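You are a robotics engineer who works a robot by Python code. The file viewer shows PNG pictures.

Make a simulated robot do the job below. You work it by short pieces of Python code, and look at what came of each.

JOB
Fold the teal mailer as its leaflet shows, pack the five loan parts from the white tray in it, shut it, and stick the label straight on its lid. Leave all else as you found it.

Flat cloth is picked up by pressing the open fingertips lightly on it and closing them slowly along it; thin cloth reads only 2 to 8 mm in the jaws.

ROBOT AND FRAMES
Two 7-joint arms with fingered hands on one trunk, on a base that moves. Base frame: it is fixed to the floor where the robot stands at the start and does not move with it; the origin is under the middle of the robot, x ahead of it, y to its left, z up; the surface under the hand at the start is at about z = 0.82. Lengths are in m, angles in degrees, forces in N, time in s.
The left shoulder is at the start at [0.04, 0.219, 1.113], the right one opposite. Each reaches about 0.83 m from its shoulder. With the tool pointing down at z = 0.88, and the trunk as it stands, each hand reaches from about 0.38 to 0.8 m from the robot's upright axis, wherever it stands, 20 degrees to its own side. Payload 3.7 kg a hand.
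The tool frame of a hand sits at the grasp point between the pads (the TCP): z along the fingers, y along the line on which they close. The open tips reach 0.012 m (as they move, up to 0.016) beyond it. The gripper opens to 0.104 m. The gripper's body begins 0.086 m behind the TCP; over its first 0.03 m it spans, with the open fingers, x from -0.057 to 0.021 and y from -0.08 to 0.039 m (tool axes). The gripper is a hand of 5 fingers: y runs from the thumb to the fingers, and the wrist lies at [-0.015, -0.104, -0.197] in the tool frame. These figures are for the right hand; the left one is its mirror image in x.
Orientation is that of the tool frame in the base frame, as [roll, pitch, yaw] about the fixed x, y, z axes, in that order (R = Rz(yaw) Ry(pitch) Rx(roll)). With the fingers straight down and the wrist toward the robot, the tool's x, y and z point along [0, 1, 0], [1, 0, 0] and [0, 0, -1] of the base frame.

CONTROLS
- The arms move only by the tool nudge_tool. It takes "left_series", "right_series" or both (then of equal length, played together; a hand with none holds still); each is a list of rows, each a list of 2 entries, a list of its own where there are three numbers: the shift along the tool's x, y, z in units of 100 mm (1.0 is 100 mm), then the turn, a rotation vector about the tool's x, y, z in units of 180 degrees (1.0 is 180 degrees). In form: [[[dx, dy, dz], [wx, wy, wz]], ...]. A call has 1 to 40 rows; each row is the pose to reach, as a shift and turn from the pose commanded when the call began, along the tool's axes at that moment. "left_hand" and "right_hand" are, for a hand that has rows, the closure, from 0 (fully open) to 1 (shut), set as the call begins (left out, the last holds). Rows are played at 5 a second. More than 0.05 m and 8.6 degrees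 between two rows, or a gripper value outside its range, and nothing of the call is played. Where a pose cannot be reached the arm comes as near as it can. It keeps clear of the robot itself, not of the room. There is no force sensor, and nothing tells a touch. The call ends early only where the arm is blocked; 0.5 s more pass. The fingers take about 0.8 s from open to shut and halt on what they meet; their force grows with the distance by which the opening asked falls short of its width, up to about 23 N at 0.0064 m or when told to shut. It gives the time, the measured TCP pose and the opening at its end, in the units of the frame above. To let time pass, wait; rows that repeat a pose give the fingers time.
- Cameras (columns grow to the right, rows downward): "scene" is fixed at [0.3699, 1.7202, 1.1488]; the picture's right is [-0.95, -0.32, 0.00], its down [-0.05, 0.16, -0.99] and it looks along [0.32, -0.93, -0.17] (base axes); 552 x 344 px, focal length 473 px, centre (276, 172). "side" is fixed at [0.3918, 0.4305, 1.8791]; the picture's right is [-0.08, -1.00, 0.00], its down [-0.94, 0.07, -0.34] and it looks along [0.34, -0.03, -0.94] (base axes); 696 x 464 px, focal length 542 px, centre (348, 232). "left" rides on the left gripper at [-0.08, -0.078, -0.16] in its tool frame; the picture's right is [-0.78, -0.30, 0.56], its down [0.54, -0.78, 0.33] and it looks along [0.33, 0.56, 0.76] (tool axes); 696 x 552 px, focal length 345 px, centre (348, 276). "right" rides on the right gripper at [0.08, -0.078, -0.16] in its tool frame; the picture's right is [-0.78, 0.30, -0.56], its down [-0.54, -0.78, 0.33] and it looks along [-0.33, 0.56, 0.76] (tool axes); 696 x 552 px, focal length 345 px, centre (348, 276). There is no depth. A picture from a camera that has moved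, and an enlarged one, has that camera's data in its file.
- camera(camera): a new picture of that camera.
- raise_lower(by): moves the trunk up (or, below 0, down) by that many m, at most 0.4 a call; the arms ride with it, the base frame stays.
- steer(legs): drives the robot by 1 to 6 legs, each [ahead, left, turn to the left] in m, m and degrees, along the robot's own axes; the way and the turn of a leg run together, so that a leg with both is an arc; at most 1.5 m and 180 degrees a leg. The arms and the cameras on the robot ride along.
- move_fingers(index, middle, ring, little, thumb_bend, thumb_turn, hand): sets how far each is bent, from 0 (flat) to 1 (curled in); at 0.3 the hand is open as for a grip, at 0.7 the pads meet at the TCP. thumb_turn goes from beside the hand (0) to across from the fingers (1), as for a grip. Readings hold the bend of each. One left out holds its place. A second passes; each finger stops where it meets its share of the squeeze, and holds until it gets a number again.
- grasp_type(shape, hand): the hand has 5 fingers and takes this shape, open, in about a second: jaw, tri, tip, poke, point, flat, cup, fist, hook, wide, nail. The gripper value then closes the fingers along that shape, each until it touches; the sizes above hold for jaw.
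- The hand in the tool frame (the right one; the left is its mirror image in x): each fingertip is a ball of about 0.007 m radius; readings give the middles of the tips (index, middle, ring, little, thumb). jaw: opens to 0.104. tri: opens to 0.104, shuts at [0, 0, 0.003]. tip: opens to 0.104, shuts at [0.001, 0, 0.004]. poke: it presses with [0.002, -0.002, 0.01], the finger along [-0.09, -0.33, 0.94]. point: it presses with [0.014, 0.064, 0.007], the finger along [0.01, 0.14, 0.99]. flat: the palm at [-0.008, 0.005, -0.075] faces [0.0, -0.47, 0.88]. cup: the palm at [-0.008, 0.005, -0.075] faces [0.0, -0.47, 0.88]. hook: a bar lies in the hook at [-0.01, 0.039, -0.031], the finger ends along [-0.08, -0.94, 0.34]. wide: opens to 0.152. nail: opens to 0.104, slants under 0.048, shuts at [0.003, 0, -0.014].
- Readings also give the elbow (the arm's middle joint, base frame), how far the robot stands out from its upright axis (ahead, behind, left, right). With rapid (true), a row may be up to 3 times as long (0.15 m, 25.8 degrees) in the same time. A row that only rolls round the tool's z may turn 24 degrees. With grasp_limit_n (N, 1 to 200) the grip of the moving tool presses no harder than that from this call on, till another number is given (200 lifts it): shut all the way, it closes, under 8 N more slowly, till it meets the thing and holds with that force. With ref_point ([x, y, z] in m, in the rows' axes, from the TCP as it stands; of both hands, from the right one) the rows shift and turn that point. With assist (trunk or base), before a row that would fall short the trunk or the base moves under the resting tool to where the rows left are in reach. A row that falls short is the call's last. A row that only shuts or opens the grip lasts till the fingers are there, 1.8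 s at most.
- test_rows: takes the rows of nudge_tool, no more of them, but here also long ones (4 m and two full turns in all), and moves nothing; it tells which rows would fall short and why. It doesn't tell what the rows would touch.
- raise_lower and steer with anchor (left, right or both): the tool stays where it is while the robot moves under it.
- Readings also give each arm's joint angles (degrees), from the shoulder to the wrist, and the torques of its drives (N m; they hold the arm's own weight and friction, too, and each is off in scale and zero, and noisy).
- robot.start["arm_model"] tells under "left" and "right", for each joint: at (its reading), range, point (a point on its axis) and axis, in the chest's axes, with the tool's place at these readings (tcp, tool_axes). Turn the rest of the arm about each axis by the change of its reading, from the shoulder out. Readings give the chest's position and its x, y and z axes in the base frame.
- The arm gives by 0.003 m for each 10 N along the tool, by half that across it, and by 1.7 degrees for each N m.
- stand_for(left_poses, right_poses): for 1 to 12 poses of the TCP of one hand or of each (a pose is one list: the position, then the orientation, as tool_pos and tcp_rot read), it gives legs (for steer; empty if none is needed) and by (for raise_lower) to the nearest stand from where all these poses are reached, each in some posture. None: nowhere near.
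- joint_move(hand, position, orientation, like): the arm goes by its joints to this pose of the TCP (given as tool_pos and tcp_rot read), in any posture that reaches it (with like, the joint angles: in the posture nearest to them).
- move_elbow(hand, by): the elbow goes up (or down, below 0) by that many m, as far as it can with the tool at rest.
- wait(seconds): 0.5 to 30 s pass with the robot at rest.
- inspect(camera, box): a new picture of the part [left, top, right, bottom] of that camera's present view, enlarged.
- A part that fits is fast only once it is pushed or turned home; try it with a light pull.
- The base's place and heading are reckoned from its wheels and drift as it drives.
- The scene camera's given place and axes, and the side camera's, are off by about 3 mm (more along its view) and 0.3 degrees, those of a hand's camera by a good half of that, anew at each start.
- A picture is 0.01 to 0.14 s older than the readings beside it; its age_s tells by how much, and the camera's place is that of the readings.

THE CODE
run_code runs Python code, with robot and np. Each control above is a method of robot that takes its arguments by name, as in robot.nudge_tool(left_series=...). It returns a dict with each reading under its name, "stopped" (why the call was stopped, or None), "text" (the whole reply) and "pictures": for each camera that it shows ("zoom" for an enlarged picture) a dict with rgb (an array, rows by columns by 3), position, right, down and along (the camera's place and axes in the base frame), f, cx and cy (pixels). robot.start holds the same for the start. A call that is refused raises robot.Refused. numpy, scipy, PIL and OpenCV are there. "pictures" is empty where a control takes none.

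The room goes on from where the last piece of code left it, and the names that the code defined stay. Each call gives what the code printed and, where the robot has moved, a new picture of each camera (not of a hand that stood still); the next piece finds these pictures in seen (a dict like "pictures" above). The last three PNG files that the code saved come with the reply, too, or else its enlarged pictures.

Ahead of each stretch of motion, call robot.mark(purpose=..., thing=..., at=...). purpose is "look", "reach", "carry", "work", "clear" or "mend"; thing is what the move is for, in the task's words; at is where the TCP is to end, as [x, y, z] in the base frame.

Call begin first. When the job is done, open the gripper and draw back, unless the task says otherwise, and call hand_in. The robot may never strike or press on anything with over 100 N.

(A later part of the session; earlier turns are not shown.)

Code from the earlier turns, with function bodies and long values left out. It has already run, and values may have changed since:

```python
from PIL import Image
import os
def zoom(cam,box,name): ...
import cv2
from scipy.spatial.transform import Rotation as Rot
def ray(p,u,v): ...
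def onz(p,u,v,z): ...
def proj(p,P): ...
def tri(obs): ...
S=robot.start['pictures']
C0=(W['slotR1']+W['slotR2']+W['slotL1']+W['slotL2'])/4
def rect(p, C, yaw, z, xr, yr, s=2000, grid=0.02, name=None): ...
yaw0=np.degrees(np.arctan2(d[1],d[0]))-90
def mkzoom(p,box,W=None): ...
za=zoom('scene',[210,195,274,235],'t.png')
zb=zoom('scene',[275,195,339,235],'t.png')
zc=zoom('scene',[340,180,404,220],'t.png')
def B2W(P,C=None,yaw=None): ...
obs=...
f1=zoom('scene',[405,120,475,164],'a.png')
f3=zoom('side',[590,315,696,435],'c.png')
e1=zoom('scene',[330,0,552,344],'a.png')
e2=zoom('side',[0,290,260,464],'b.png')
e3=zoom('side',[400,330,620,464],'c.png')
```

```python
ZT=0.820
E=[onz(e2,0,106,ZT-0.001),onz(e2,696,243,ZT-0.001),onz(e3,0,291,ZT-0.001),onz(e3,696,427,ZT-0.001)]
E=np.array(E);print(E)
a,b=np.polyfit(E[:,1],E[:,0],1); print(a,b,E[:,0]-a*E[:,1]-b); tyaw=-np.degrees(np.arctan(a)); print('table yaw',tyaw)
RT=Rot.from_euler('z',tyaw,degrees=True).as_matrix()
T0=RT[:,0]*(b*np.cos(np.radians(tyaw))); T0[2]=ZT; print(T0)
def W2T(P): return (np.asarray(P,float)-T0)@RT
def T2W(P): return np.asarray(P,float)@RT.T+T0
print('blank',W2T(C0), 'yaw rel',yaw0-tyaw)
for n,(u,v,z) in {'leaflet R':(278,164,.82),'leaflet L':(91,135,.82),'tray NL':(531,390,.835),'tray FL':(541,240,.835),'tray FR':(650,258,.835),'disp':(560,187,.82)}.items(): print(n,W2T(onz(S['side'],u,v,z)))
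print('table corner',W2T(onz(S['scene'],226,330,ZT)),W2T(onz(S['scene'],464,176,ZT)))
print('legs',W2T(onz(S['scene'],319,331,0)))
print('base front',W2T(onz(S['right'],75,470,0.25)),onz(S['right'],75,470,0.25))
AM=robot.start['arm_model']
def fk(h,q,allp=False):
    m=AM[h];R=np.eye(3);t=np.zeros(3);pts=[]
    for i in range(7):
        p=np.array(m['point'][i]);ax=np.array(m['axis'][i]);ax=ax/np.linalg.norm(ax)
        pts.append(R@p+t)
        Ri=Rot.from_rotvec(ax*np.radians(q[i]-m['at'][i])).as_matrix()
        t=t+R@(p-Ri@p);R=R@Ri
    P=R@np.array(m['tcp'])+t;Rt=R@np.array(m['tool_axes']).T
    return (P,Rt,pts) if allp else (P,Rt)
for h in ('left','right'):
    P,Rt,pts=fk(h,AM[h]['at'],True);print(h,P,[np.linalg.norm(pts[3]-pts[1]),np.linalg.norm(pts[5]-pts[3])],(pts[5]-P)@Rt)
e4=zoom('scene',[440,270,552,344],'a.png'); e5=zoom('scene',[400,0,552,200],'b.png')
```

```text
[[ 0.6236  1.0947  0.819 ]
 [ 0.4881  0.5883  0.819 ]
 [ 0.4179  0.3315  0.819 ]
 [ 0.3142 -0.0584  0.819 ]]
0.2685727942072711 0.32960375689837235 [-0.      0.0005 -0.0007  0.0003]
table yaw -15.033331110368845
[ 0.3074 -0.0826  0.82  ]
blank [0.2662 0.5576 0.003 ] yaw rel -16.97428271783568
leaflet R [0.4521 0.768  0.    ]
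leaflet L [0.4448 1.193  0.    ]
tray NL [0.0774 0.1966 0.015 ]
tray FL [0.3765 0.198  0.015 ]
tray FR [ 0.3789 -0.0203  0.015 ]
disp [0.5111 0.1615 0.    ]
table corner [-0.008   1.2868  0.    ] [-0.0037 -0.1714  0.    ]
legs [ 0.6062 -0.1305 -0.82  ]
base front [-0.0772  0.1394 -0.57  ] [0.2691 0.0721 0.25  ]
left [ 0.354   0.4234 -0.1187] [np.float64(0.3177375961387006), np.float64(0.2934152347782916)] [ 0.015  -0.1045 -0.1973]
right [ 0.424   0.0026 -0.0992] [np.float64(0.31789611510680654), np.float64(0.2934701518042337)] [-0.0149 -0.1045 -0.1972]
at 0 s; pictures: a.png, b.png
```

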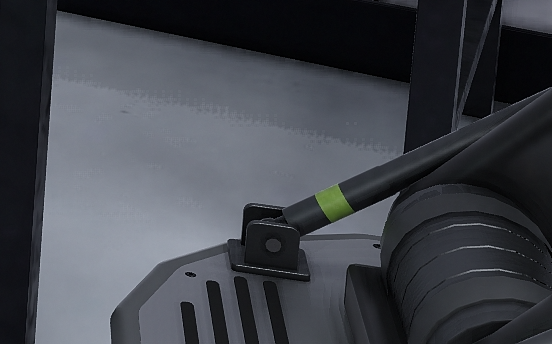

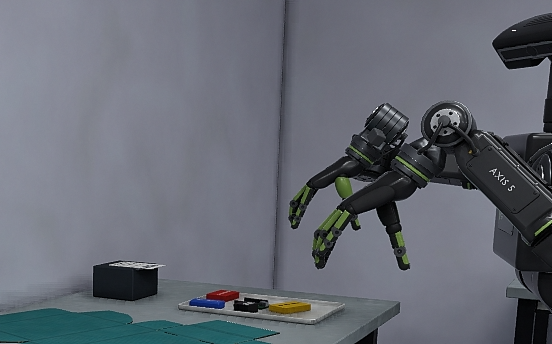

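```python
def pose(r,h):
    return np.array(r[h+'_tool_pos']),Rot.from_euler('xyz',r[h+'_tcp_rot'],degrees=True).as_matrix()
PL,RL=pose(robot.start,'left');PR,RR=pose(robot.start,'right')
def ontoolx(p,u,v,P,R,x):
    o,d=ray(p,u,v);o=(o-P)@R;d=d@R;return o+d*(x-o[0])/d[0]
for n,u,v,x in [('lit tip',103,203,.043),('lit DIP',135,170,.050),('lit PIP',173,118,.051),('lit MCP',235,22,.047),('ring PIP',118,128,.036),('mid PIP',87,126,.019),('mid DIP',75,213,.019),('ring tip',99,258,.028),('th tip',476,268,0),('th IP',459,203,.008),('th MCP',432,100,0),('th base',400,10,0)]:
    print(n,ontoolx(f1,u,v,PL,RL,x))
h1=zoom('scene',[415,55,535,160],'a.png')
h2=zoom('scene',[385,50,485,140],'b.png')
for nm,P,R,h in (('L',PL,RL,'left'),('R',PR,RR,'right')):
    tips=np.array(robot.start[h+'_fingertips'])@R.T+P
    print(nm,proj(f1,tips).round(0).tolist(),proj(f3,tips).round(0).tolist())
```

```text
lit tip [ 0.043   0.0574 -0.0205]
lit DIP [ 0.05    0.0478 -0.0323]
lit PIP [ 0.051   0.0369 -0.0495]
lit MCP [ 0.047   0.0197 -0.0802]
ring PIP [ 0.036   0.0541 -0.0444]
mid PIP [ 0.019   0.0646 -0.0432]
mid DIP [ 0.019   0.067  -0.0142]
ring tip [ 0.028   0.0584 -0.0005]
th tip [ 0.     -0.0591  0.0015]
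th IP [ 0.008  -0.0523 -0.0205]
th MCP [ 0.     -0.0424 -0.0531]
th base [ 0.     -0.0309 -0.0822]
L [[105.0, 256.0], [97.0, 265.0], [94.0, 257.0], [103.0, 207.0], [478.0, 270.0]] [[-630.0, 379.0], [-673.0, 378.0], [-715.0, 380.0], [-754.0, 388.0], [-622.0, 701.0]]
R [[-17.0, 89.0], [-18.0, 90.0], [-13.0, 78.0], [-5.0, 35.0], [258.0, 95.0]] [[350.0, 120.0], [387.0, 113.0], [432.0, 112.0], [494.0, 105.0], [433.0, 419.0]]
at 0 s; pictures: a.png, b.png
```

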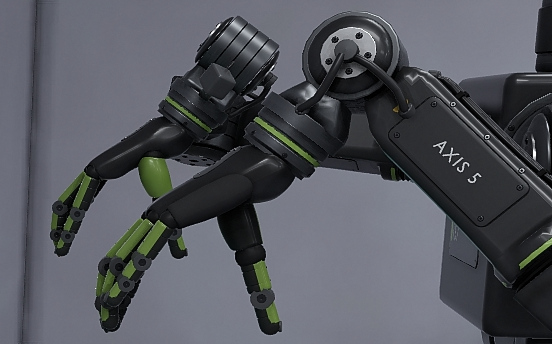

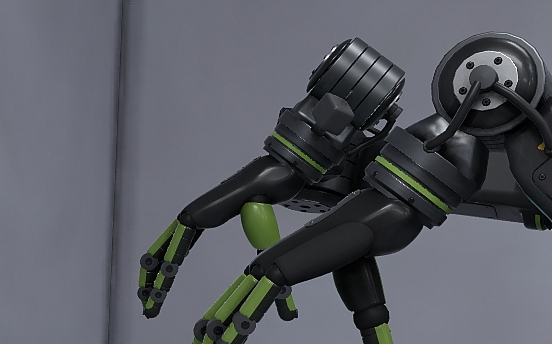

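```python
def Rz(a): return Rot.from_euler('z',a,degrees=True).as_matrix()
def Ry(a): return Rot.from_euler('y',a,degrees=True).as_matrix()
def Rx(a): return Rot.from_euler('x',a,degrees=True).as_matrix()
RD=np.array([[0,1,0],[1,0,0],[0,0,-1.]]).T
def leg_to(r,xy,head):
    x,y,h=r['robot x, y, heading'];D=Rz(-h)[:2,:2]@(np.array(xy[:2])-[x,y]);th=np.radians(head-h)
    if abs(th)>1e-3:
        V=np.array([[np.sin(th),-(1-np.cos(th))],[1-np.cos(th),np.sin(th)]])/th;D=np.linalg.solve(V,D)
    return [float(D[0]),float(D[1]),float(head-h)]
tgt=T2W([-0.385,0.545,0]);leg=leg_to(robot.start,tgt,tyaw);print(tgt,leg)
robot.mark(purpose='reach',thing='teal mailer',at=T2W([0.04,0.55,0.19]).tolist())
r=robot.steer(legs=[leg]);print(r['text'])
last=r
```

```text
[0.077  0.5436 0.82  ] [0.0070696022430338755, 0.5501068235090755, -15.133331110368845]
clock: 3.7
left_tool_pos: [0.5398, 0.8614, 0.9924]
left_tcp_rot: [-179.9, -0.1, 74.4]
left_finger_gap: 0.1037
left_shape: jaw
left_bend: [0.3, 0.3, 0.3, 0.3, 0.3, 0.97]
left_fingertips: [[-0.006, 0.0578, 0.0031], [0.011, 0.0595, 0.004], [0.0281, 0.0599, -0.0007], [0.043, 0.0575, -0.019], [0.0002, -0.0596, 0.0022]]
left_joint angles: [-2.9, 64.9, 40.0, 125.8, 72.9, -98.9, 18.1]
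left_joint torques: [3.96, 11.6, 5.15, 1.66, -0.08, 0.88, -0.21]
left_elbow: [0.2664, 1.0293, 0.9901]
right_tool_pos: [0.4932, 0.439, 1.011]
right_tcp_rot: [-179.9, 0.1, 74.5]
right_finger_gap: 0.1036
right_shape: jaw
right_bend: [0.3, 0.3, 0.3, 0.3, 0.3, 0.97]
right_fingertips: [[0.0054, 0.0579, 0.0019], [-0.011, 0.0595, 0.0036], [-0.028, 0.0583, -0.0001], [-0.0433, 0.0569, -0.0189], [0.0004, -0.0586, 0.0022]]
right_joint angles: [94.0, 17.3, -74.7, 114.9, -117.5, 106.1, -90.7]
right_joint torques: [14.33, 0.23, 6.21, -2.54, -0.76, 0.09, -0.11]
right_elbow: [0.3355, 0.1678, 1.1405]
trunk travel left (down, up): [-0.35, 0.121]
robot x, y, heading: [0.0824, 0.5474, -15.5]
stands out: [0.502, 0.374, 0.584, 0.356]
chest position: [0.0835, 0.5477, 1.1125]
chest axes: [[0.9632, -0.2687, -0.0011], [0.2687, 0.9632, -0.001], [0.0013, 0.0007, 1.0]]
at 4 s; pictures: scene, right, left, side
```

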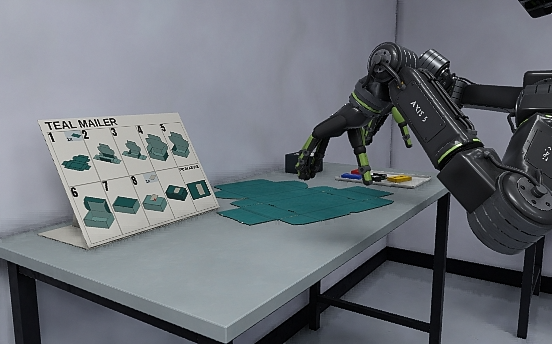

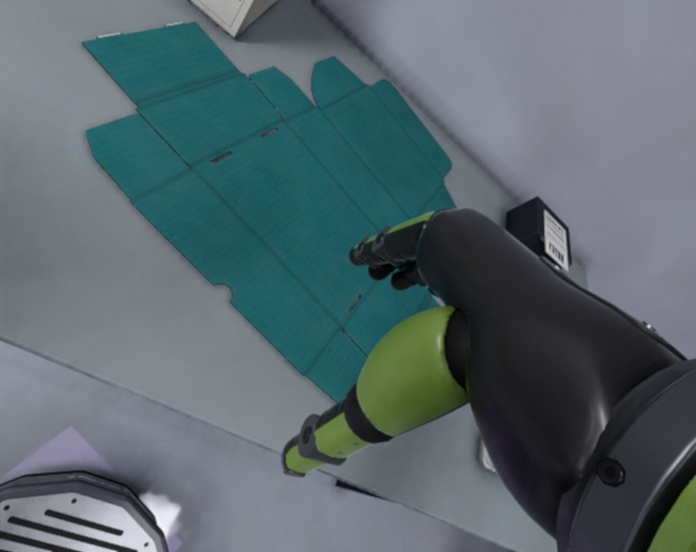

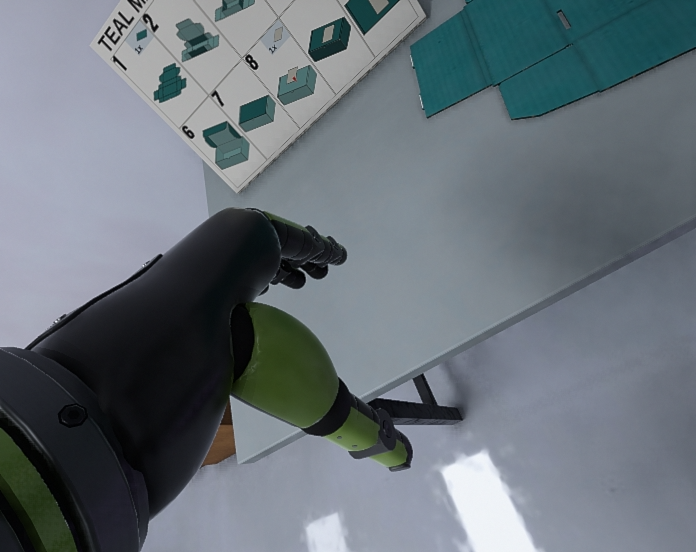

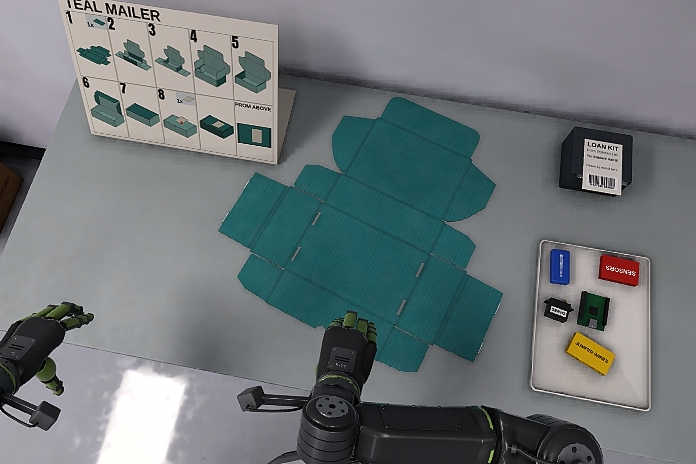

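```python
TH=0.003
def rotline(p,ax,a):
    R=Rot.from_rotvec(np.array(ax,float)*np.radians(a)).as_matrix();M=np.eye(4);M[:3,:3]=R;M[:3,3]=np.array(p)-R@np.array(p);return M
def ap(M,P): return np.asarray(P,float)@M[:3,:3].T+M[:3,3]
def mm(l,s=1): return np.array([[x/1e3,s*y/1e3,0] for x,y in l])
def boxmodel(a):
    # origin: centre of floor's top face; hinges at mid thickness
    g=lambda k:a.get(k,0.);hz=-TH/2;P={}
    P['floor']=(np.eye(4),mm([(-81.5,-126),(81.5,-126),(81.5,126),(-81.5,126)]))
    F=rotline([-.0815,0,hz],[0,1,0],g('F'));B=rotline([.0815,0,hz],[0,-1,0],g('B'))
    P['front']=(F,mm([(-81.5,-123),(-81.5,123),(-160,123),(-160,10),(-150,0),(-160,-10),(-160,-123)]))
    P['back']=(B,mm([(81.5,-123),(160,-123),(160,123),(81.5,123)]))
    L=B@rotline([.160,0,hz],[0,-1,0],g('lid'));P['lid']=(L,mm([(160,-115),(321,-115),(321,115),(160,115)]))
    P['tuck']=(L@rotline([.321,0,hz],[0,-1,0],g('tuck')),mm([(321,-110),(378,-110),(389,-105),(393,-95),(393,95),(389,105),(378,110),(321,110)]))
    for n,s in (('L',1),('R',-1)):
        ear=[(85,123),(85,197),(88,200),(142,200),(154.5,175),(158,123)]
        P['eB'+n]=(B@rotline([0,s*.123,hz],[s,0,0],g('eB'+n)),mm(ear,s))
        P['eF'+n]=(F@rotline([0,s*.123,hz],[s,0,0],g('eF'+n)),mm([(-x,y) for x,y in ear],s))
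        P['d'+n]=(L@rotline([0,s*.115,hz],[s,0,0],g('d'+n)),mm([(162,115),(165,128),(178,150),(205,170),(232,184),(290,184),(313,115)],s))
        O=rotline([0,s*.126,hz],[s,0,0],g('S'+n));P['S'+n]=(O,mm([(-83,126),(-83,205),(83,205),(83,126)],s))
        r_=g('r'+n);St=O@rotline([0,s*.205,hz],[s,0,0],r_/2);P['st'+n]=(St,mm([(-79,205),(-79,211.5),(79,211.5),(79,205)],s))
        P['i'+n]=(St@rotline([0,s*.2115,hz],[s,0,0],r_/2),mm([(-79,211.5),(-76,287),(-58,287),(-57,290.5),(-30,290.5),(-29,287),(29,287),(30,290.5),(57,290.5),(58,287),(76,287),(79,211.5)],s))
        for k,q in (('a',1),('b',-1)): P['slot'+n+k]=(np.eye(4),mm([(q*27,117),(q*60,117),(q*60,121.5),(q*27,121.5)],s))
    return P
def TM(R,p):
    M=np.eye(4);M[:3,:3]=R;M[:3,3]=p;return M
MT=TM(RT,T0)            # table -> true world
ODO=np.eye(4)           # true world -> reckoned base frame
def boxT(x,y,yaw,tilt=0):
    M=TM(Rz(yaw),[x,y,TH])
    return rotline([0.002,0,0],[0,-1,0],tilt)@M
def camT(p,hand):
    # camera dict expressed in table frame
    M=np.linalg.inv(MT)@(np.linalg.inv(ODO) if hand else np.eye(4));q=dict(p)
    q['position']=ap(M,p['position'])
    for k in('right','down','along'): q[k]=M[:3,:3]@np.array(p[k])
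    return q
def shot(cam,box=None):
    r=robot.inspect(camera=cam,box=[int(v) for v in box]) if box is not None else robot.camera(camera=cam)
    p=r['pictures']['zoom' if box is not None else cam]
    return camT(p,cam in('left','right'))
def tposeR(r,h):
    P,R=pose(r,h);M=np.linalg.inv(MT)@np.linalg.inv(ODO);return ap(M,P),M[:3,:3]@R
def tips(r,h):
    P,R=tposeR(r,h);return np.array(r[h+'_fingertips'])@R.T+P
def overlay(p,name=None,M=None,a=None,r=None,gain=1.3,pts=None,edge=True):
    im=np.ascontiguousarray(np.clip(p['rgb']*gain,0,255).astype(np.uint8))
    def pl(X,col,closed=True):
        if (((X-p['position'])@p['along'])<0.02).any(): return
        cv2.polylines(im,[np.round((proj(p,X)-0.5)*16).astype(np.int32)],closed,col,1,cv2.LINE_AA,4)
    if M is not None:
        for k,(A,X) in boxmodel(a or {}).items(): pl(ap(M@A,X),(255,60,60))
    if edge:
        for t in np.arange(0.1,1.0,0.05): pl(np.array([[0,t,-.001],[0,t+.02,-.001]]),(255,255,0),False)
    if r is not None:
        for h in('left','right'):
            for X in tips(r,h):
                w=(X-p['position'])@p['along']
                if w>0.03:
                    u=proj(p,X)-0.5;cv2.circle(im,(int(u[0]*16),int(u[1]*16)),int(16*p['f']*0.007/w),(255,160,0),1,cv2.LINE_AA,4)
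    if pts is not None:
        for X in pts: u=proj(p,X);cv2.drawMarker(im,(int(u[0]),int(u[1])),(255,0,255),0,8,1)
    if name: Image.fromarray(im).save(name)
    return im
c=W2T(C0);BM=boxT(c[0],c[1],yaw0-tyaw);ANG={}
pr=shot('right',[70,10,430,296]);overlay(pr,'a.png',BM,ANG,last)
ps=shot('side',[300,290,420,370]);overlay(ps,'b.png',None,ANG,last,gain=2)
pc=shot('scene',[285,115,425,200]);overlay(pc,'c.png',None,ANG,last)
None
```

```text
at 4 s; pictures: a.png, b.png, c.png
```

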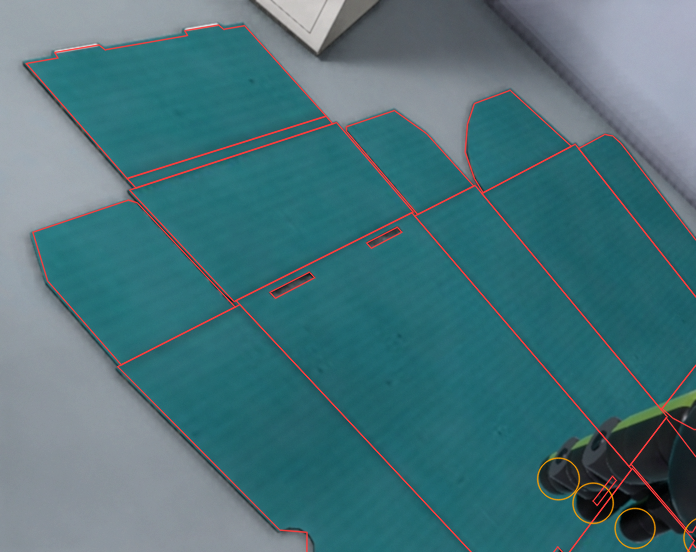

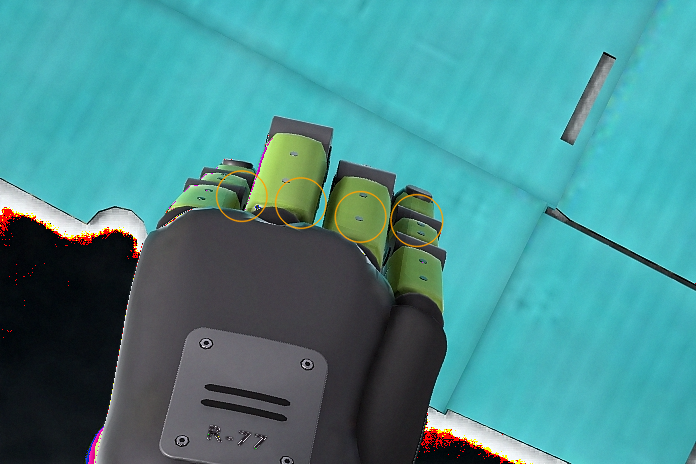

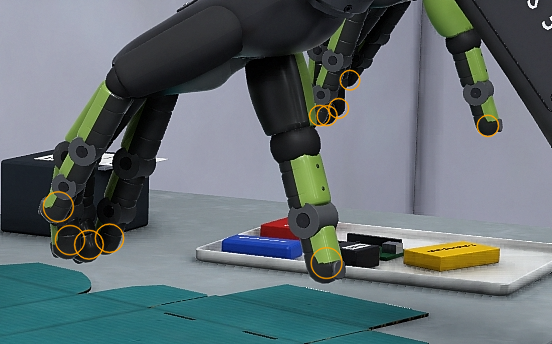

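```python
from scipy.spatial.transform import Slerp, RotationSpline
from scipy.interpolate import PchipInterpolator
_ov=overlay
def overlay(p,name=None,M=None,a=None,r=None,gain=1.3,pts=None,edge=True): return _ov(p,name,M,a,r,float(gain),pts,edge)
def Rh(yaw=0,pitch=0,roll=0): return Rz(yaw)@Ry(-pitch)@Rx(roll)@RD
CMD={}
def sync(r,hands=('left','right')):
    for h in hands: CMD[h]=tposeR(r,h)
sync(last)
def ang(Ra,Rb): return np.degrees(Rot.from_matrix(Ra.T@Rb).magnitude())
def dense(wps,v=0.035,w=7.0):
    # smooth curve through poses; returns function of s in [0,1] and length in rows
    keep=[wps[0]]
    for q in wps[1:]:
        if np.linalg.norm(q[0]-keep[-1][0])>1e-6 or ang(q[1],keep[-1][1])>1e-4: keep.append(q)
    if len(keep)==1: return (lambda s:keep[0]),0
    d=[0]
    for a,b in zip(keep[:-1],keep[1:]): d.append(d[-1]+max(np.linalg.norm(a[0]-b[0])/(b[2] if len(b)>2 else v),ang(a[1],b[1])/w,1e-3))
    d=np.array(d);pi=PchipInterpolator(d,np.array([k[0] for k in keep]));sl=Slerp(d,Rot.from_matrix([k[1] for k in keep]))
    return (lambda s:(pi(min(max(s,0),1)*d[-1]),sl(min(max(s,0),1)*d[-1]).as_matrix())),d[-1]
def plan(left=None,right=None,v=0.035,w=7.0,n=None):
    F={};L=0
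    for h,wps in(('left',left),('right',right)):
        if wps is not None: F[h],l=dense([CMD[h]]+list(wps),v,w);L=max(L,l)
    N=n or max(1,int(np.ceil(L+(0.9 if L>2 else 0))))
    while True:
        wt=np.ones(N)
        if N>2: wt[0]=wt[-1]=0.55
        s=np.cumsum(wt)/wt.sum();out={h:[F[h](x) for x in s] for h in F};ok=True
        for h in out:
            q=[CMD[h]]+out[h]
            for a,b in zip(q[:-1],q[1:]):
                if np.linalg.norm(a[0]-b[0])>0.0485 or ang(a[1],b[1])>8.4: ok=False
        if ok: return out
        N+=1
def torows(h,ps):
    P0,R0=CMD[h][:2]
    return [[(R0.T@(p[0]-P0)/0.1).round(5).tolist(),(Rot.from_matrix(R0.T@p[1]).as_rotvec()/np.pi).round(6).tolist()] for p in ps]
def test(pl):
    N=len(list(pl.values())[0]);idx=np.unique(np.linspace(0,N-1,min(N,40)).round().astype(int))
    r=robot.test_rows(**{h+'_series':torows(h,[pl[h][i] for i in idx]) for h in pl});print(r['text']);return r
def report(r,hands=('left','right')):
    for h in hands:
        P,R=tposeR(r,h);print(h,'TCP',(P*1e3).round(1),'err',((P-CMD[h][0])*1e3).round(1),'rot err %.1f'%ang(R,CMD[h][1]),'gap',r[h+'_finger_gap'],'q',r[h+'_joint angles'],'elbow',(ap(np.linalg.inv(MT),r[h+'_elbow'])*1e3).round(0))
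def play(pl,lh=None,rh=None,quiet=False,**kw):
    global last
    N=len(list(pl.values())[0])
    for i in range(0,N,40):
        args={h+'_series':torows(h,pl[h][i:i+40]) for h in pl}
        if i==0:
            if lh is not None: args['left_hand']=float(lh)
            if rh is not None: args['right_hand']=float(rh)
        r=robot.nudge_tool(**args,**kw);last=r
        for h in pl: CMD[h]=pl[h][i:i+40][-1][:2]
        if r['stopped'] or 'short' in r['text'] or 'blocked' in r['text']:
            print('!!!',r['stopped'],r['text']);report(r);sync(r,pl.keys());raise RuntimeError('stopped')
    if not quiet: report(r,pl.keys())
    return r
def go(left=None,right=None,v=0.035,w=7.0,n=None,**kw): return play(plan(left,right,v,w,n),**kw)
def mark(purpose,thing,P): robot.mark(purpose=purpose,thing=thing,at=[float(x) for x in ap(ODO@MT,P)])
def inB(M,P,R): return ap(M,P),M[:3,:3]@R
mark('reach','teal mailer',ap(BM,[-.029,-.04,.012]))
last=robot.grasp_type(shape='flat',hand='left');print(last['text'])
```

```text
clock: 4.6
left_tool_pos: [0.5395, 0.8635, 0.9906]
left_tcp_rot: [-179.9, 0.0, 74.4]
left_finger_gap: 0.0
left_shape: flat
left_bend: [0.04, 0.03, 0.05, 0.08, 0.34, 0.15]
left_fingertips: [[-0.0103, 0.0914, -0.0181], [0.0114, 0.1017, -0.0143], [0.0318, 0.0924, -0.0171], [0.0527, 0.07, -0.0298], [-0.0455, 0.0532, -0.0461]]
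left_joint angles: [-3.0, 64.8, 40.1, 125.7, 72.9, -98.9, 18.0]
left_joint torques: [4.68, 11.88, 5.17, 2.04, -0.01, 0.96, -0.16]
left_elbow: [0.2664, 1.0293, 0.9901]
right_tool_pos: [0.4928, 0.4381, 1.0116]
right_tcp_rot: [-179.9, 0.2, 74.4]
right_finger_gap: 0.1036
right_shape: jaw
right_bend: [0.3, 0.3, 0.3, 0.3, 0.3, 0.97]
right_fingertips: [[0.0054, 0.0579, 0.0019], [-0.011, 0.0595, 0.0036], [-0.028, 0.0583, -0.0001], [-0.0433, 0.0569, -0.0189], [0.0004, -0.0586, 0.0022]]
right_joint angles: [94.0, 17.1, -74.8, 114.8, -117.5, 106.1, -90.6]
right_joint torques: [13.5, 0.37, 6.51, -2.62, -0.66, 0.05, -0.15]
right_elbow: [0.3365, 0.1715, 1.1415]
trunk travel left (down, up): [-0.35, 0.121]
robot x, y, heading: [0.0823, 0.5474, -15.5]
stands out: [0.502, 0.374, 0.584, 0.354]
chest position: [0.083, 0.5491, 1.1117]
chest axes: [[0.9632, -0.2688, -0.0011], [0.2688, 0.9632, -0.0019], [0.0015, 0.0016, 1.0]]
at 5 s; pictures: scene, left, side
```

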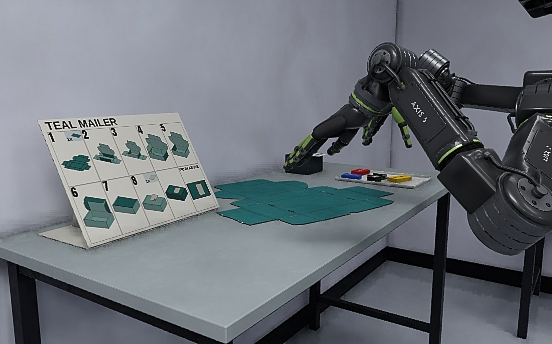

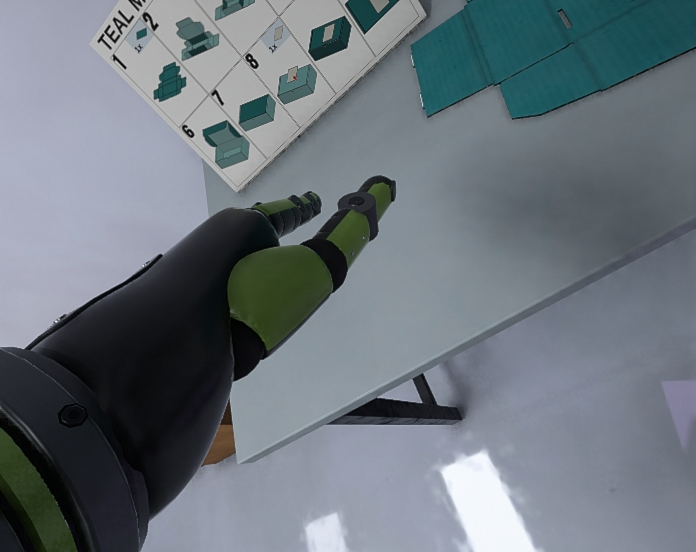

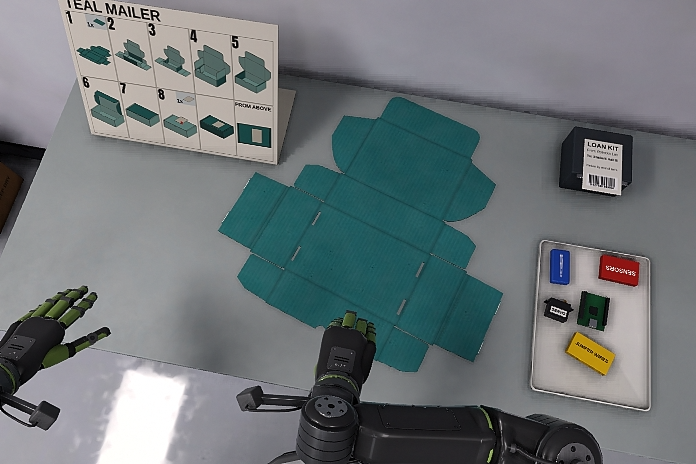

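```python
BM1=boxT(0.042,0.545,0)
Hp=np.array([-.029,-.040,0.]);HR=Rh(20)
def holdR(M,z): return inB(M,Hp+[0,0,z],HR)
def mixM(s): 
    c0=BM[:3,3];c1=BM1[:3,3];c=c0+(c1-c0)*s;return boxT(c[0],c[1],(yaw0-tyaw)*(1-s))
path=[holdR(BM,0.06),holdR(BM,0.012)]+[holdR(mixM(s),0.012) for s in(0.25,.5,.75,1)]+[holdR(boxT(0.042,0.545,0,t),0.012) for t in (10,20,25)]
IDX=np.array([-0.0103,0.0914,-0.0181])
def at_tip(tip,P,R): return (np.asarray(P,float)-R@tip,R)
Lp=[at_tip(IDX,ap(BM1,[0.165,0.26,0.08]),Rh(-80,30)),at_tip(IDX,ap(BM1,[0.165,0.21,0.025]),Rh(-80,30)),at_tip(IDX,ap(BM1,[0.172,0.105,0.025]),Rh(-80,30)),at_tip(IDX,ap(BM1,[0.15,0.105,0.075]),Rh(-85,30)),at_tip(IDX,ap(BM1,[0.04,0.105,0.09]),Rh(-90,30))]
test(plan(right=path));test(plan(left=Lp));
```

```text
every row is in reach
right fingertips at the last pose, as now bent (base frame): [[0.497, 0.415, 0.859], [0.499, 0.398, 0.861], [0.498, 0.382, 0.867], [0.489, 0.369, 0.886], [0.39, 0.396, 0.814]]
left hand would fall short: row 13, 14, 15 (row 13: the arm is stretched; short by 0.016 m and 3.0 degrees; another posture of the arm reaches the last pose; with assist the robot looks for a place from which the rows are in reach)
left fingertips at the last pose, as now bent (base frame): [[0.552, 0.525, 0.913], [0.571, 0.509, 0.916], [0.593, 0.512, 0.913], [0.62, 0.532, 0.913], [0.531, 0.579, 0.919]]
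at 5 s; pictures: scene, side
```

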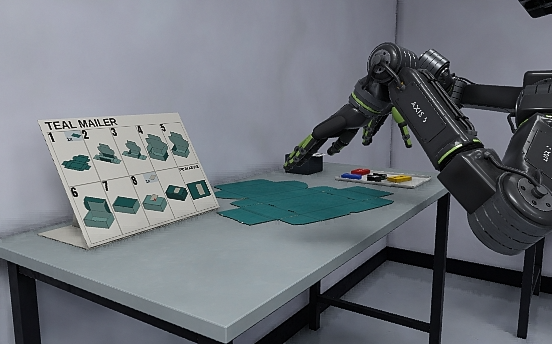

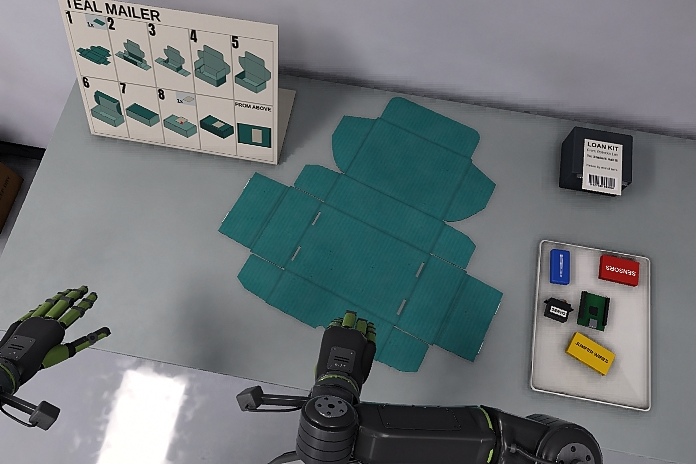

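```python
BM1=boxT(0.042,0.527,0)
last=robot.move_fingers(hand='left',thumb_bend=0.95,thumb_turn=0.15);print(last['left_bend'],last['left_fingertips'])
P,R=holdR(BM,0.028)
mark('reach','teal mailer',P)
r=go(right=[(P+[-.03,0,.07],R),(P,R)],rh=0.35)
print(r['right_fingertips'],r['right_bend']);print(tips(r,'right'))
TQ0=r['right_joint torques'];print(TQ0)
```

```text
[0.03, 0.0, 0.0, 0.03, 0.95, 0.21] [[-0.0114, 0.0922, -0.0192], [0.0105, 0.1061, -0.019], [0.033, 0.0968, -0.0235], [0.0539, 0.0732, -0.0332], [-0.0471, 0.0376, -0.0455]]
right TCP [225.9 526.6  31.3] err [-0.8 -1.3  0.3] rot err 0.4 gap 0.0683 q [81.5, 16.2, -88.7, 77.7, -130.8, 69.2, -114.6] elbow [-37. 259. 247.]
[[0.0061, 0.0412, 0.0041], [-0.0107, 0.0416, 0.0043], [-0.0271, 0.0413, -0.0007], [-0.0421, 0.0419, -0.0117], [0.0, -0.0426, 0.003]] [0.44, 0.44, 0.44, 0.45, 0.44, 0.99]
[[0.2668 0.5346 0.0271]
 [0.268  0.5179 0.0269]
 [0.2685 0.5015 0.0319]
 [0.2698 0.4865 0.0429]
 [0.1834 0.5246 0.0284]]
[17.71, 0.54, 7.02, -0.7, -0.58, -0.22, -0.13]
at 9 s; pictures: scene, right, left, side
```

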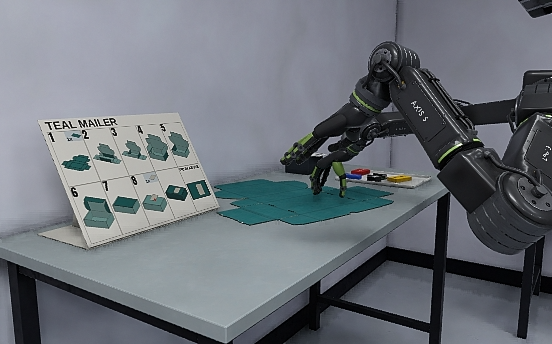

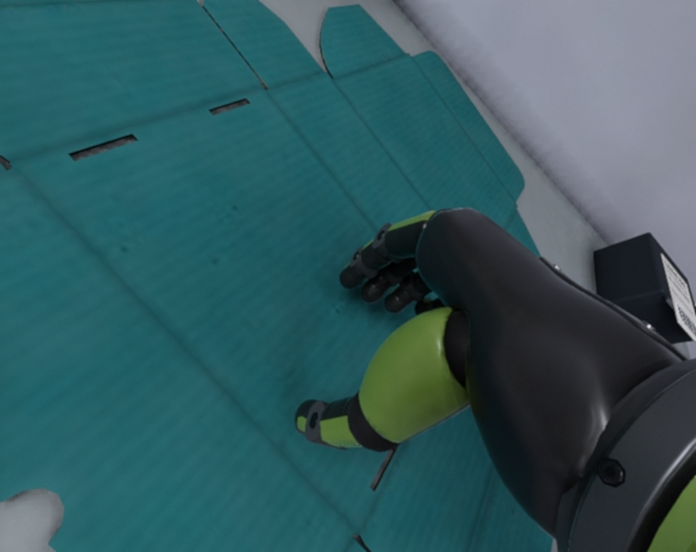

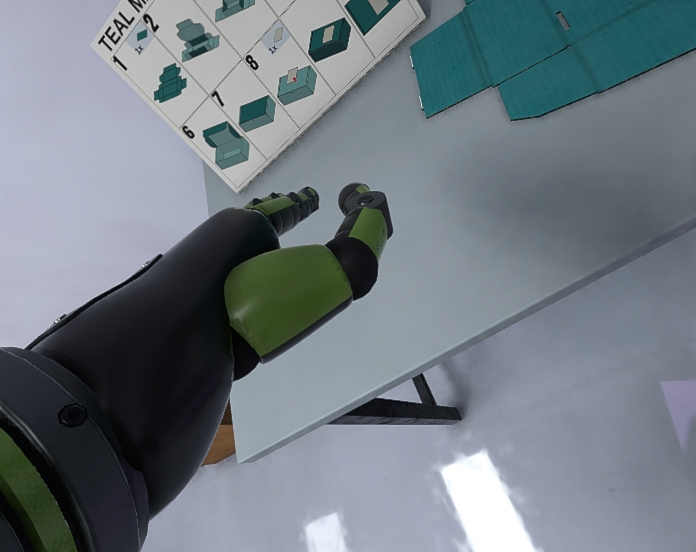

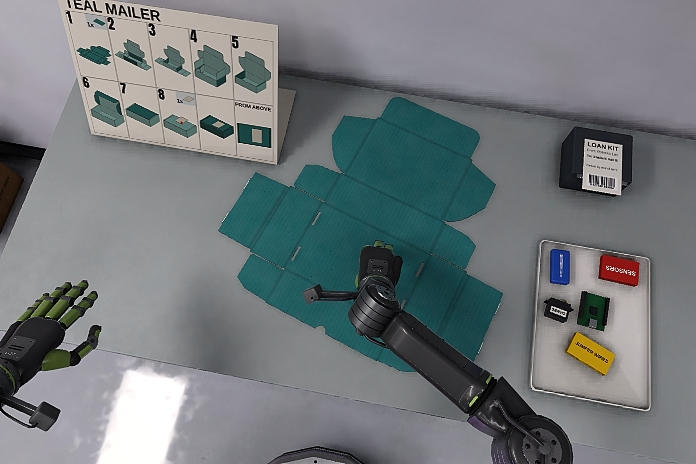

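```python
def jac(h,q):
    J=np.zeros((6,7));P0,R0=fk(h,q)
    for i in range(7):
        qq=list(q);qq[i]+=0.01;P1,R1=fk(h,qq);J[:3,i]=(P1-P0)/np.radians(.01);J[3:,i]=Rot.from_matrix(R1@R0.T).as_rotvec()/np.radians(.01)
    return J
def force(r,h,t0):
    J=jac(h,r[h+'_joint angles']);return np.linalg.lstsq(J[:3].T,-(np.array(r[h+'_joint torques'])-t0),rcond=None)[0].round(1)
HZ=0.0080
P,R=holdR(BM,HZ)
mark('reach','teal mailer',P)
r=go(right=[(P,R)],n=2)
print(r['right_fingertips'],r['right_bend']);print(tips(r,'right'));print(r['right_joint torques'],force(r,'right',TQ0))
```

```text
right TCP [225.8 527.9  13.9] err [-1.   0.   2.9] rot err 0.3 gap 0.068 q [79.9, 15.8, -89.7, 77.0, -132.6, 67.5, -113.6] elbow [-39. 261. 236.]
[[0.0061, 0.0412, 0.0041], [-0.0107, 0.0416, 0.0043], [-0.0271, 0.0409, -0.0004], [-0.0421, 0.0419, -0.0117], [0.0, -0.0426, 0.003]] [0.44, 0.44, 0.44, 0.45, 0.44, 0.99]
[[0.2666 0.536  0.0099]
 [0.2678 0.5192 0.0097]
 [0.2679 0.5028 0.0144]
 [0.2696 0.4878 0.0257]
 [0.1832 0.5259 0.0108]]
[15.01, 0.76, 5.27, -0.93, -0.33, -0.14, -0.12] [-0.6 -0.2  5.1]
at 10 s; pictures: scene, right, side
```

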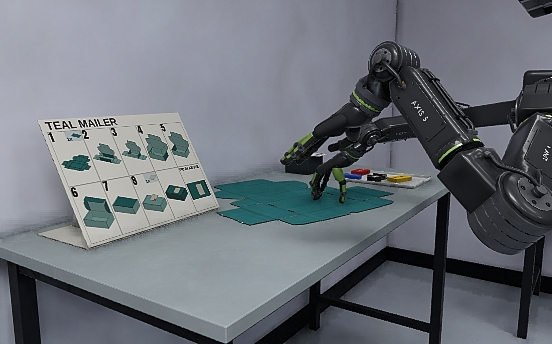

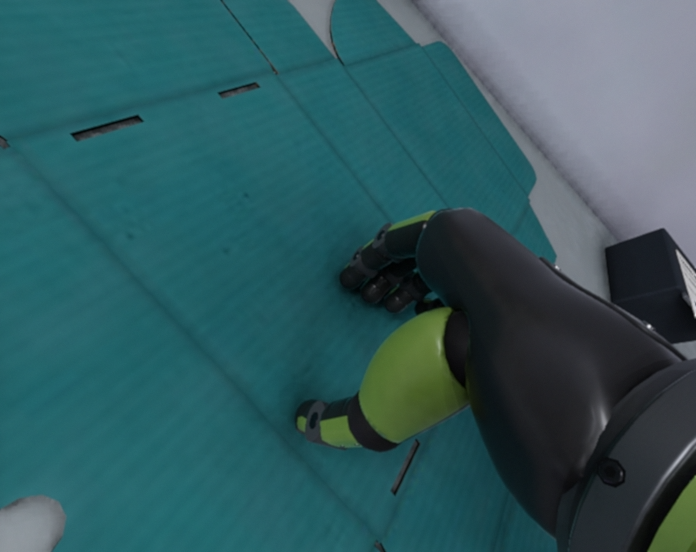

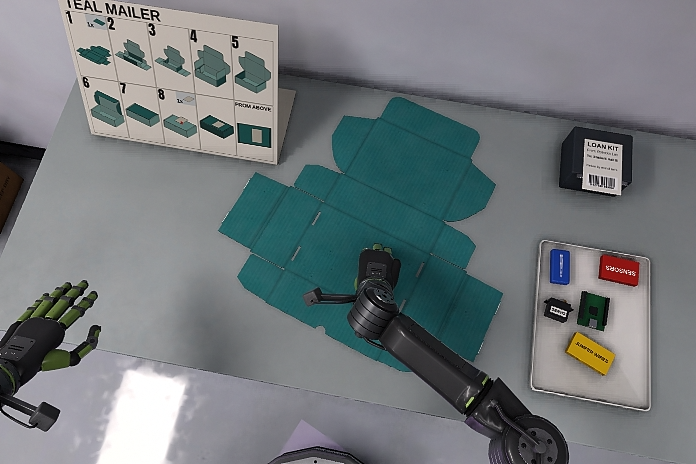

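```python
HR=Rh(20,0.5);HZ=0.0072
IDX=np.array(last['left_fingertips'][0])
path=[holdR(mixM(s),HZ) for s in(0.02,0.25,.5,.75,1)]
Lp=[at_tip(IDX,ap(BM1,[0.14,0.27,0.10]),Rh(-62,30))]
pl=plan(left=Lp,right=path,v=0.022)
print(len(pl['left']))
t=test(pl)
if 'short' not in t['text']:
    mark('carry','teal mailer',path[-1][0])
    r=play(pl)
    print(tips(r,'right'))
    ps=shot('side',[170,150,500,464]);overlay(ps,'a.png',BM1,{},last)
```

```text
13
every row is in reach
left fingertips at the last pose, as now bent (base frame): [[0.688, 0.641, 0.923], [0.711, 0.633, 0.93], [0.731, 0.649, 0.93], [0.746, 0.678, 0.926], [0.641, 0.69, 0.919]]
right fingertips at the last pose, as now bent (base frame): [[0.486, 0.393, 0.828], [0.487, 0.376, 0.828], [0.488, 0.36, 0.832], [0.491, 0.345, 0.844], [0.403, 0.38, 0.828]]
left TCP [155.3 863.4  39.5] err [-3.8 -1.  -0.8] rot err 0.1 gap 0.0543 q [30.3, 39.7, 0.7, 72.6, 97.8, -82.1, -68.1] elbow [-197.  968.   92.]
right TCP [ 12.7 486.9  13. ] err [-0.3 -0.1  2.8] rot err 0.4 gap 0.0696 q [76.4, 39.2, -94.3, 130.6, -143.0, 76.8, -102.7] elbow [-95. 144. 229.]
[[ 0.0495  0.5065  0.0093]
 [ 0.0545  0.4901  0.0087]
 [ 0.0603  0.4751  0.0137]
 [ 0.0662  0.4613  0.025 ]
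 [-0.0271  0.4718  0.0088]]
at 13 s; pictures: scene, right, left, side, a.png
```

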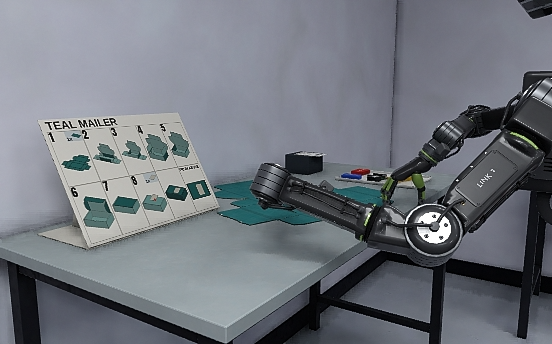

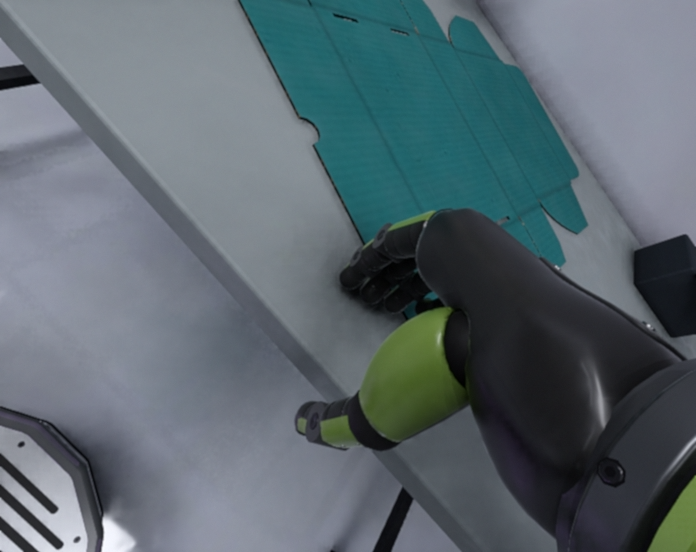

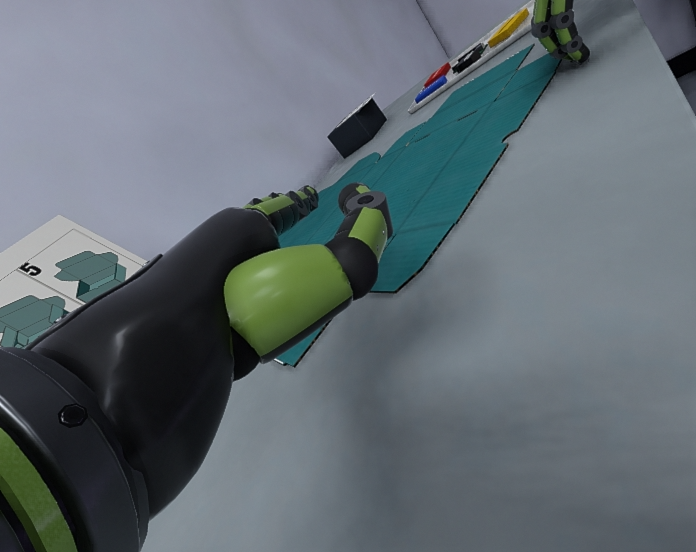

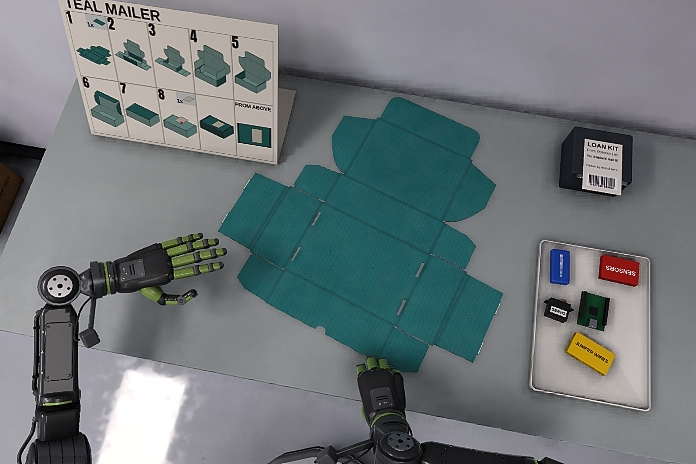

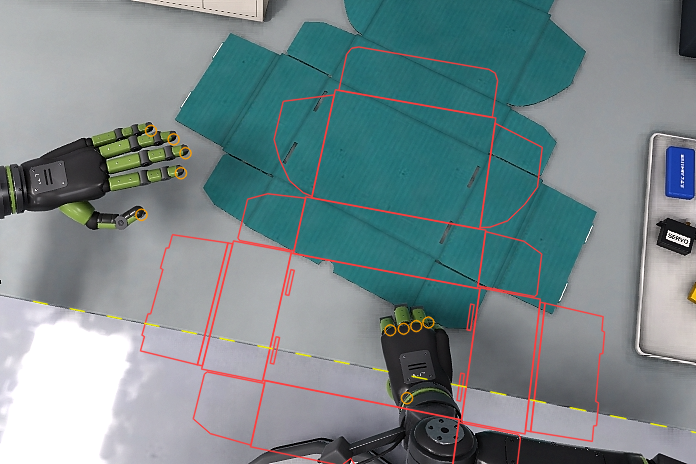

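```python
print(last['right_fingertips'],last['right_bend'],last['right_joint torques'])
p=shot('right',[325,235,441,327]);overlay(p,'a.png',None,{},last,gain=2.2)
p=shot('left',[510,0,626,92]);overlay(p,'b.png',None,{},None,gain=1.8)
p=shot('right',[270,370,386,462]);overlay(p,'c.png',None,{},last,gain=1.8)
None
```

```text
[[0.0061, 0.0412, 0.0041], [-0.0111, 0.0404, 0.0046], [-0.0271, 0.0409, -0.0004], [-0.0421, 0.0419, -0.0117], [-0.0009, -0.0426, 0.0038]] [0.44, 0.44, 0.44, 0.45, 0.42, 0.99] [12.11, 0.57, 6.3, -0.29, -0.57, -0.22, -0.21]
at 13 s; pictures: a.png, b.png, c.png
```

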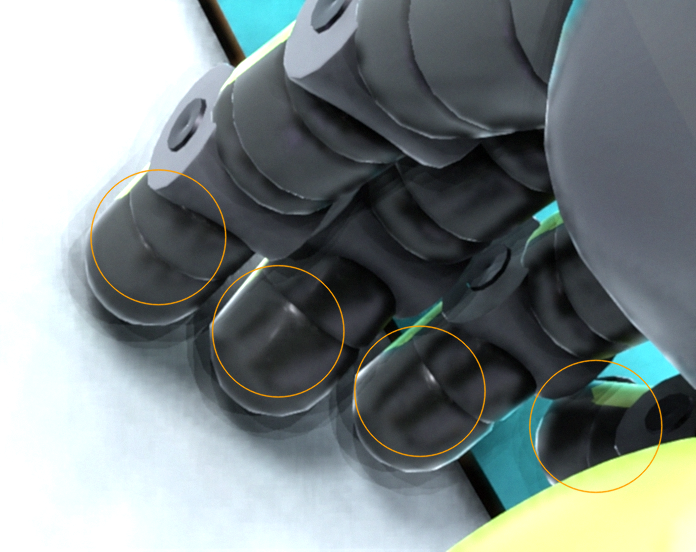

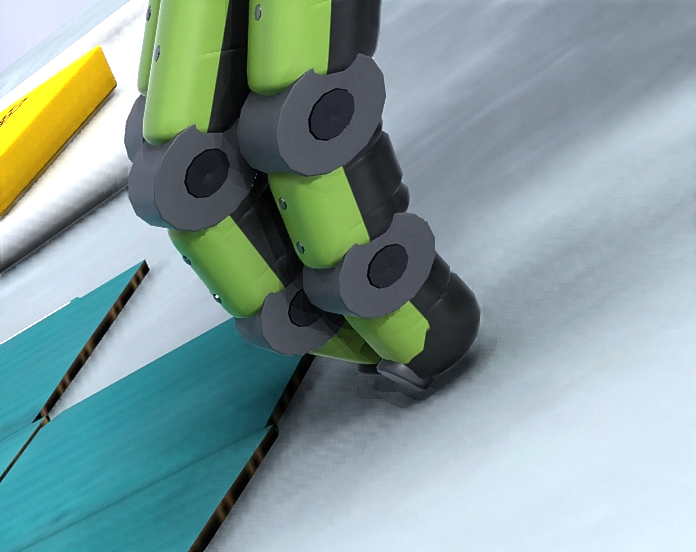

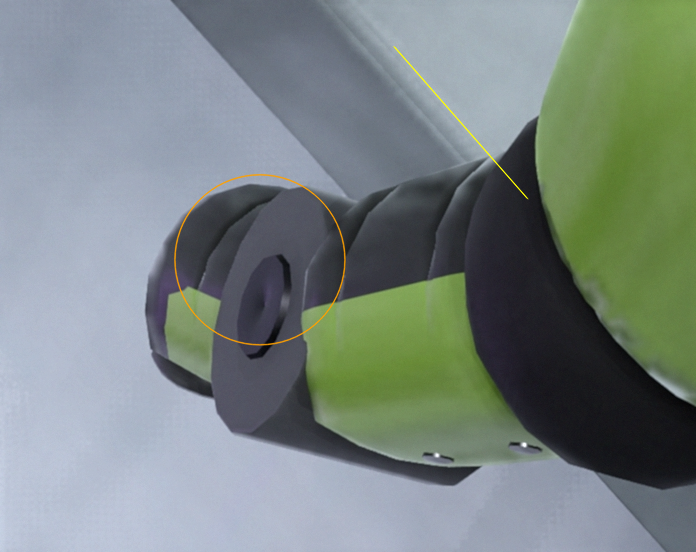

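```python
sync(last,['left'])
Hp=np.array([-.027,-.015,0.]);HR=Rh(60)
P,R=holdR(BM,0.025)
mark('mend','teal mailer',P)
P0,R0=CMD['right']
r=go(right=[(P0+[0.02,0,0.04],R0),(P+[-.03,0,.025],R),(P,R)],rh=0.0)
last=robot.grasp_type(shape='wide',hand='right');report(last)
print(last['right_fingertips'],last['right_bend']);print(tips(last,'right'));TQ0=last['right_joint torques']
p=shot('left',[330,0,620,230]);overlay(p,'a.png',BM,{},last,gain=1.5);
```

```text
right TCP [237.  549.4  30.9] err [ 1.  -1.7  2.9] rot err 0.1 gap 0.0972 q [81.6, 16.2, -87.4, 66.2, -102.5, 50.1, -171.7] elbow [-36. 257. 246.]
left TCP [155.6 863.5  39.9] err [0.3 0.1 0.4] rot err 0.2 gap 0.0546 q [30.1, 39.7, 0.8, 73.0, 97.9, -82.0, -67.8] elbow [-197.  971.   91.]
right TCP [236.9 549.7  30.8] err [ 0.9 -1.5  2.8] rot err 0.1 gap 0.151 q [81.6, 16.2, -87.4, 66.2, -102.5, 50.1, -171.6] elbow [-36. 257. 246.]
[[0.006, 0.0824, -0.014], [-0.0114, 0.0815, -0.0136], [-0.0282, 0.0825, -0.0145], [-0.0448, 0.0727, -0.0327], [0.0004, -0.0828, -0.0141]] [0.14, 0.17, 0.14, 0.05, 0.0, 1.0]
[[0.2931 0.6102 0.0448]
 [0.3043 0.5969 0.0444]
 [0.3165 0.5853 0.0453]
 [0.3206 0.5664 0.0635]
 [0.176  0.4936 0.0449]]
at 17 s; pictures: scene, right, side, a.png
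```

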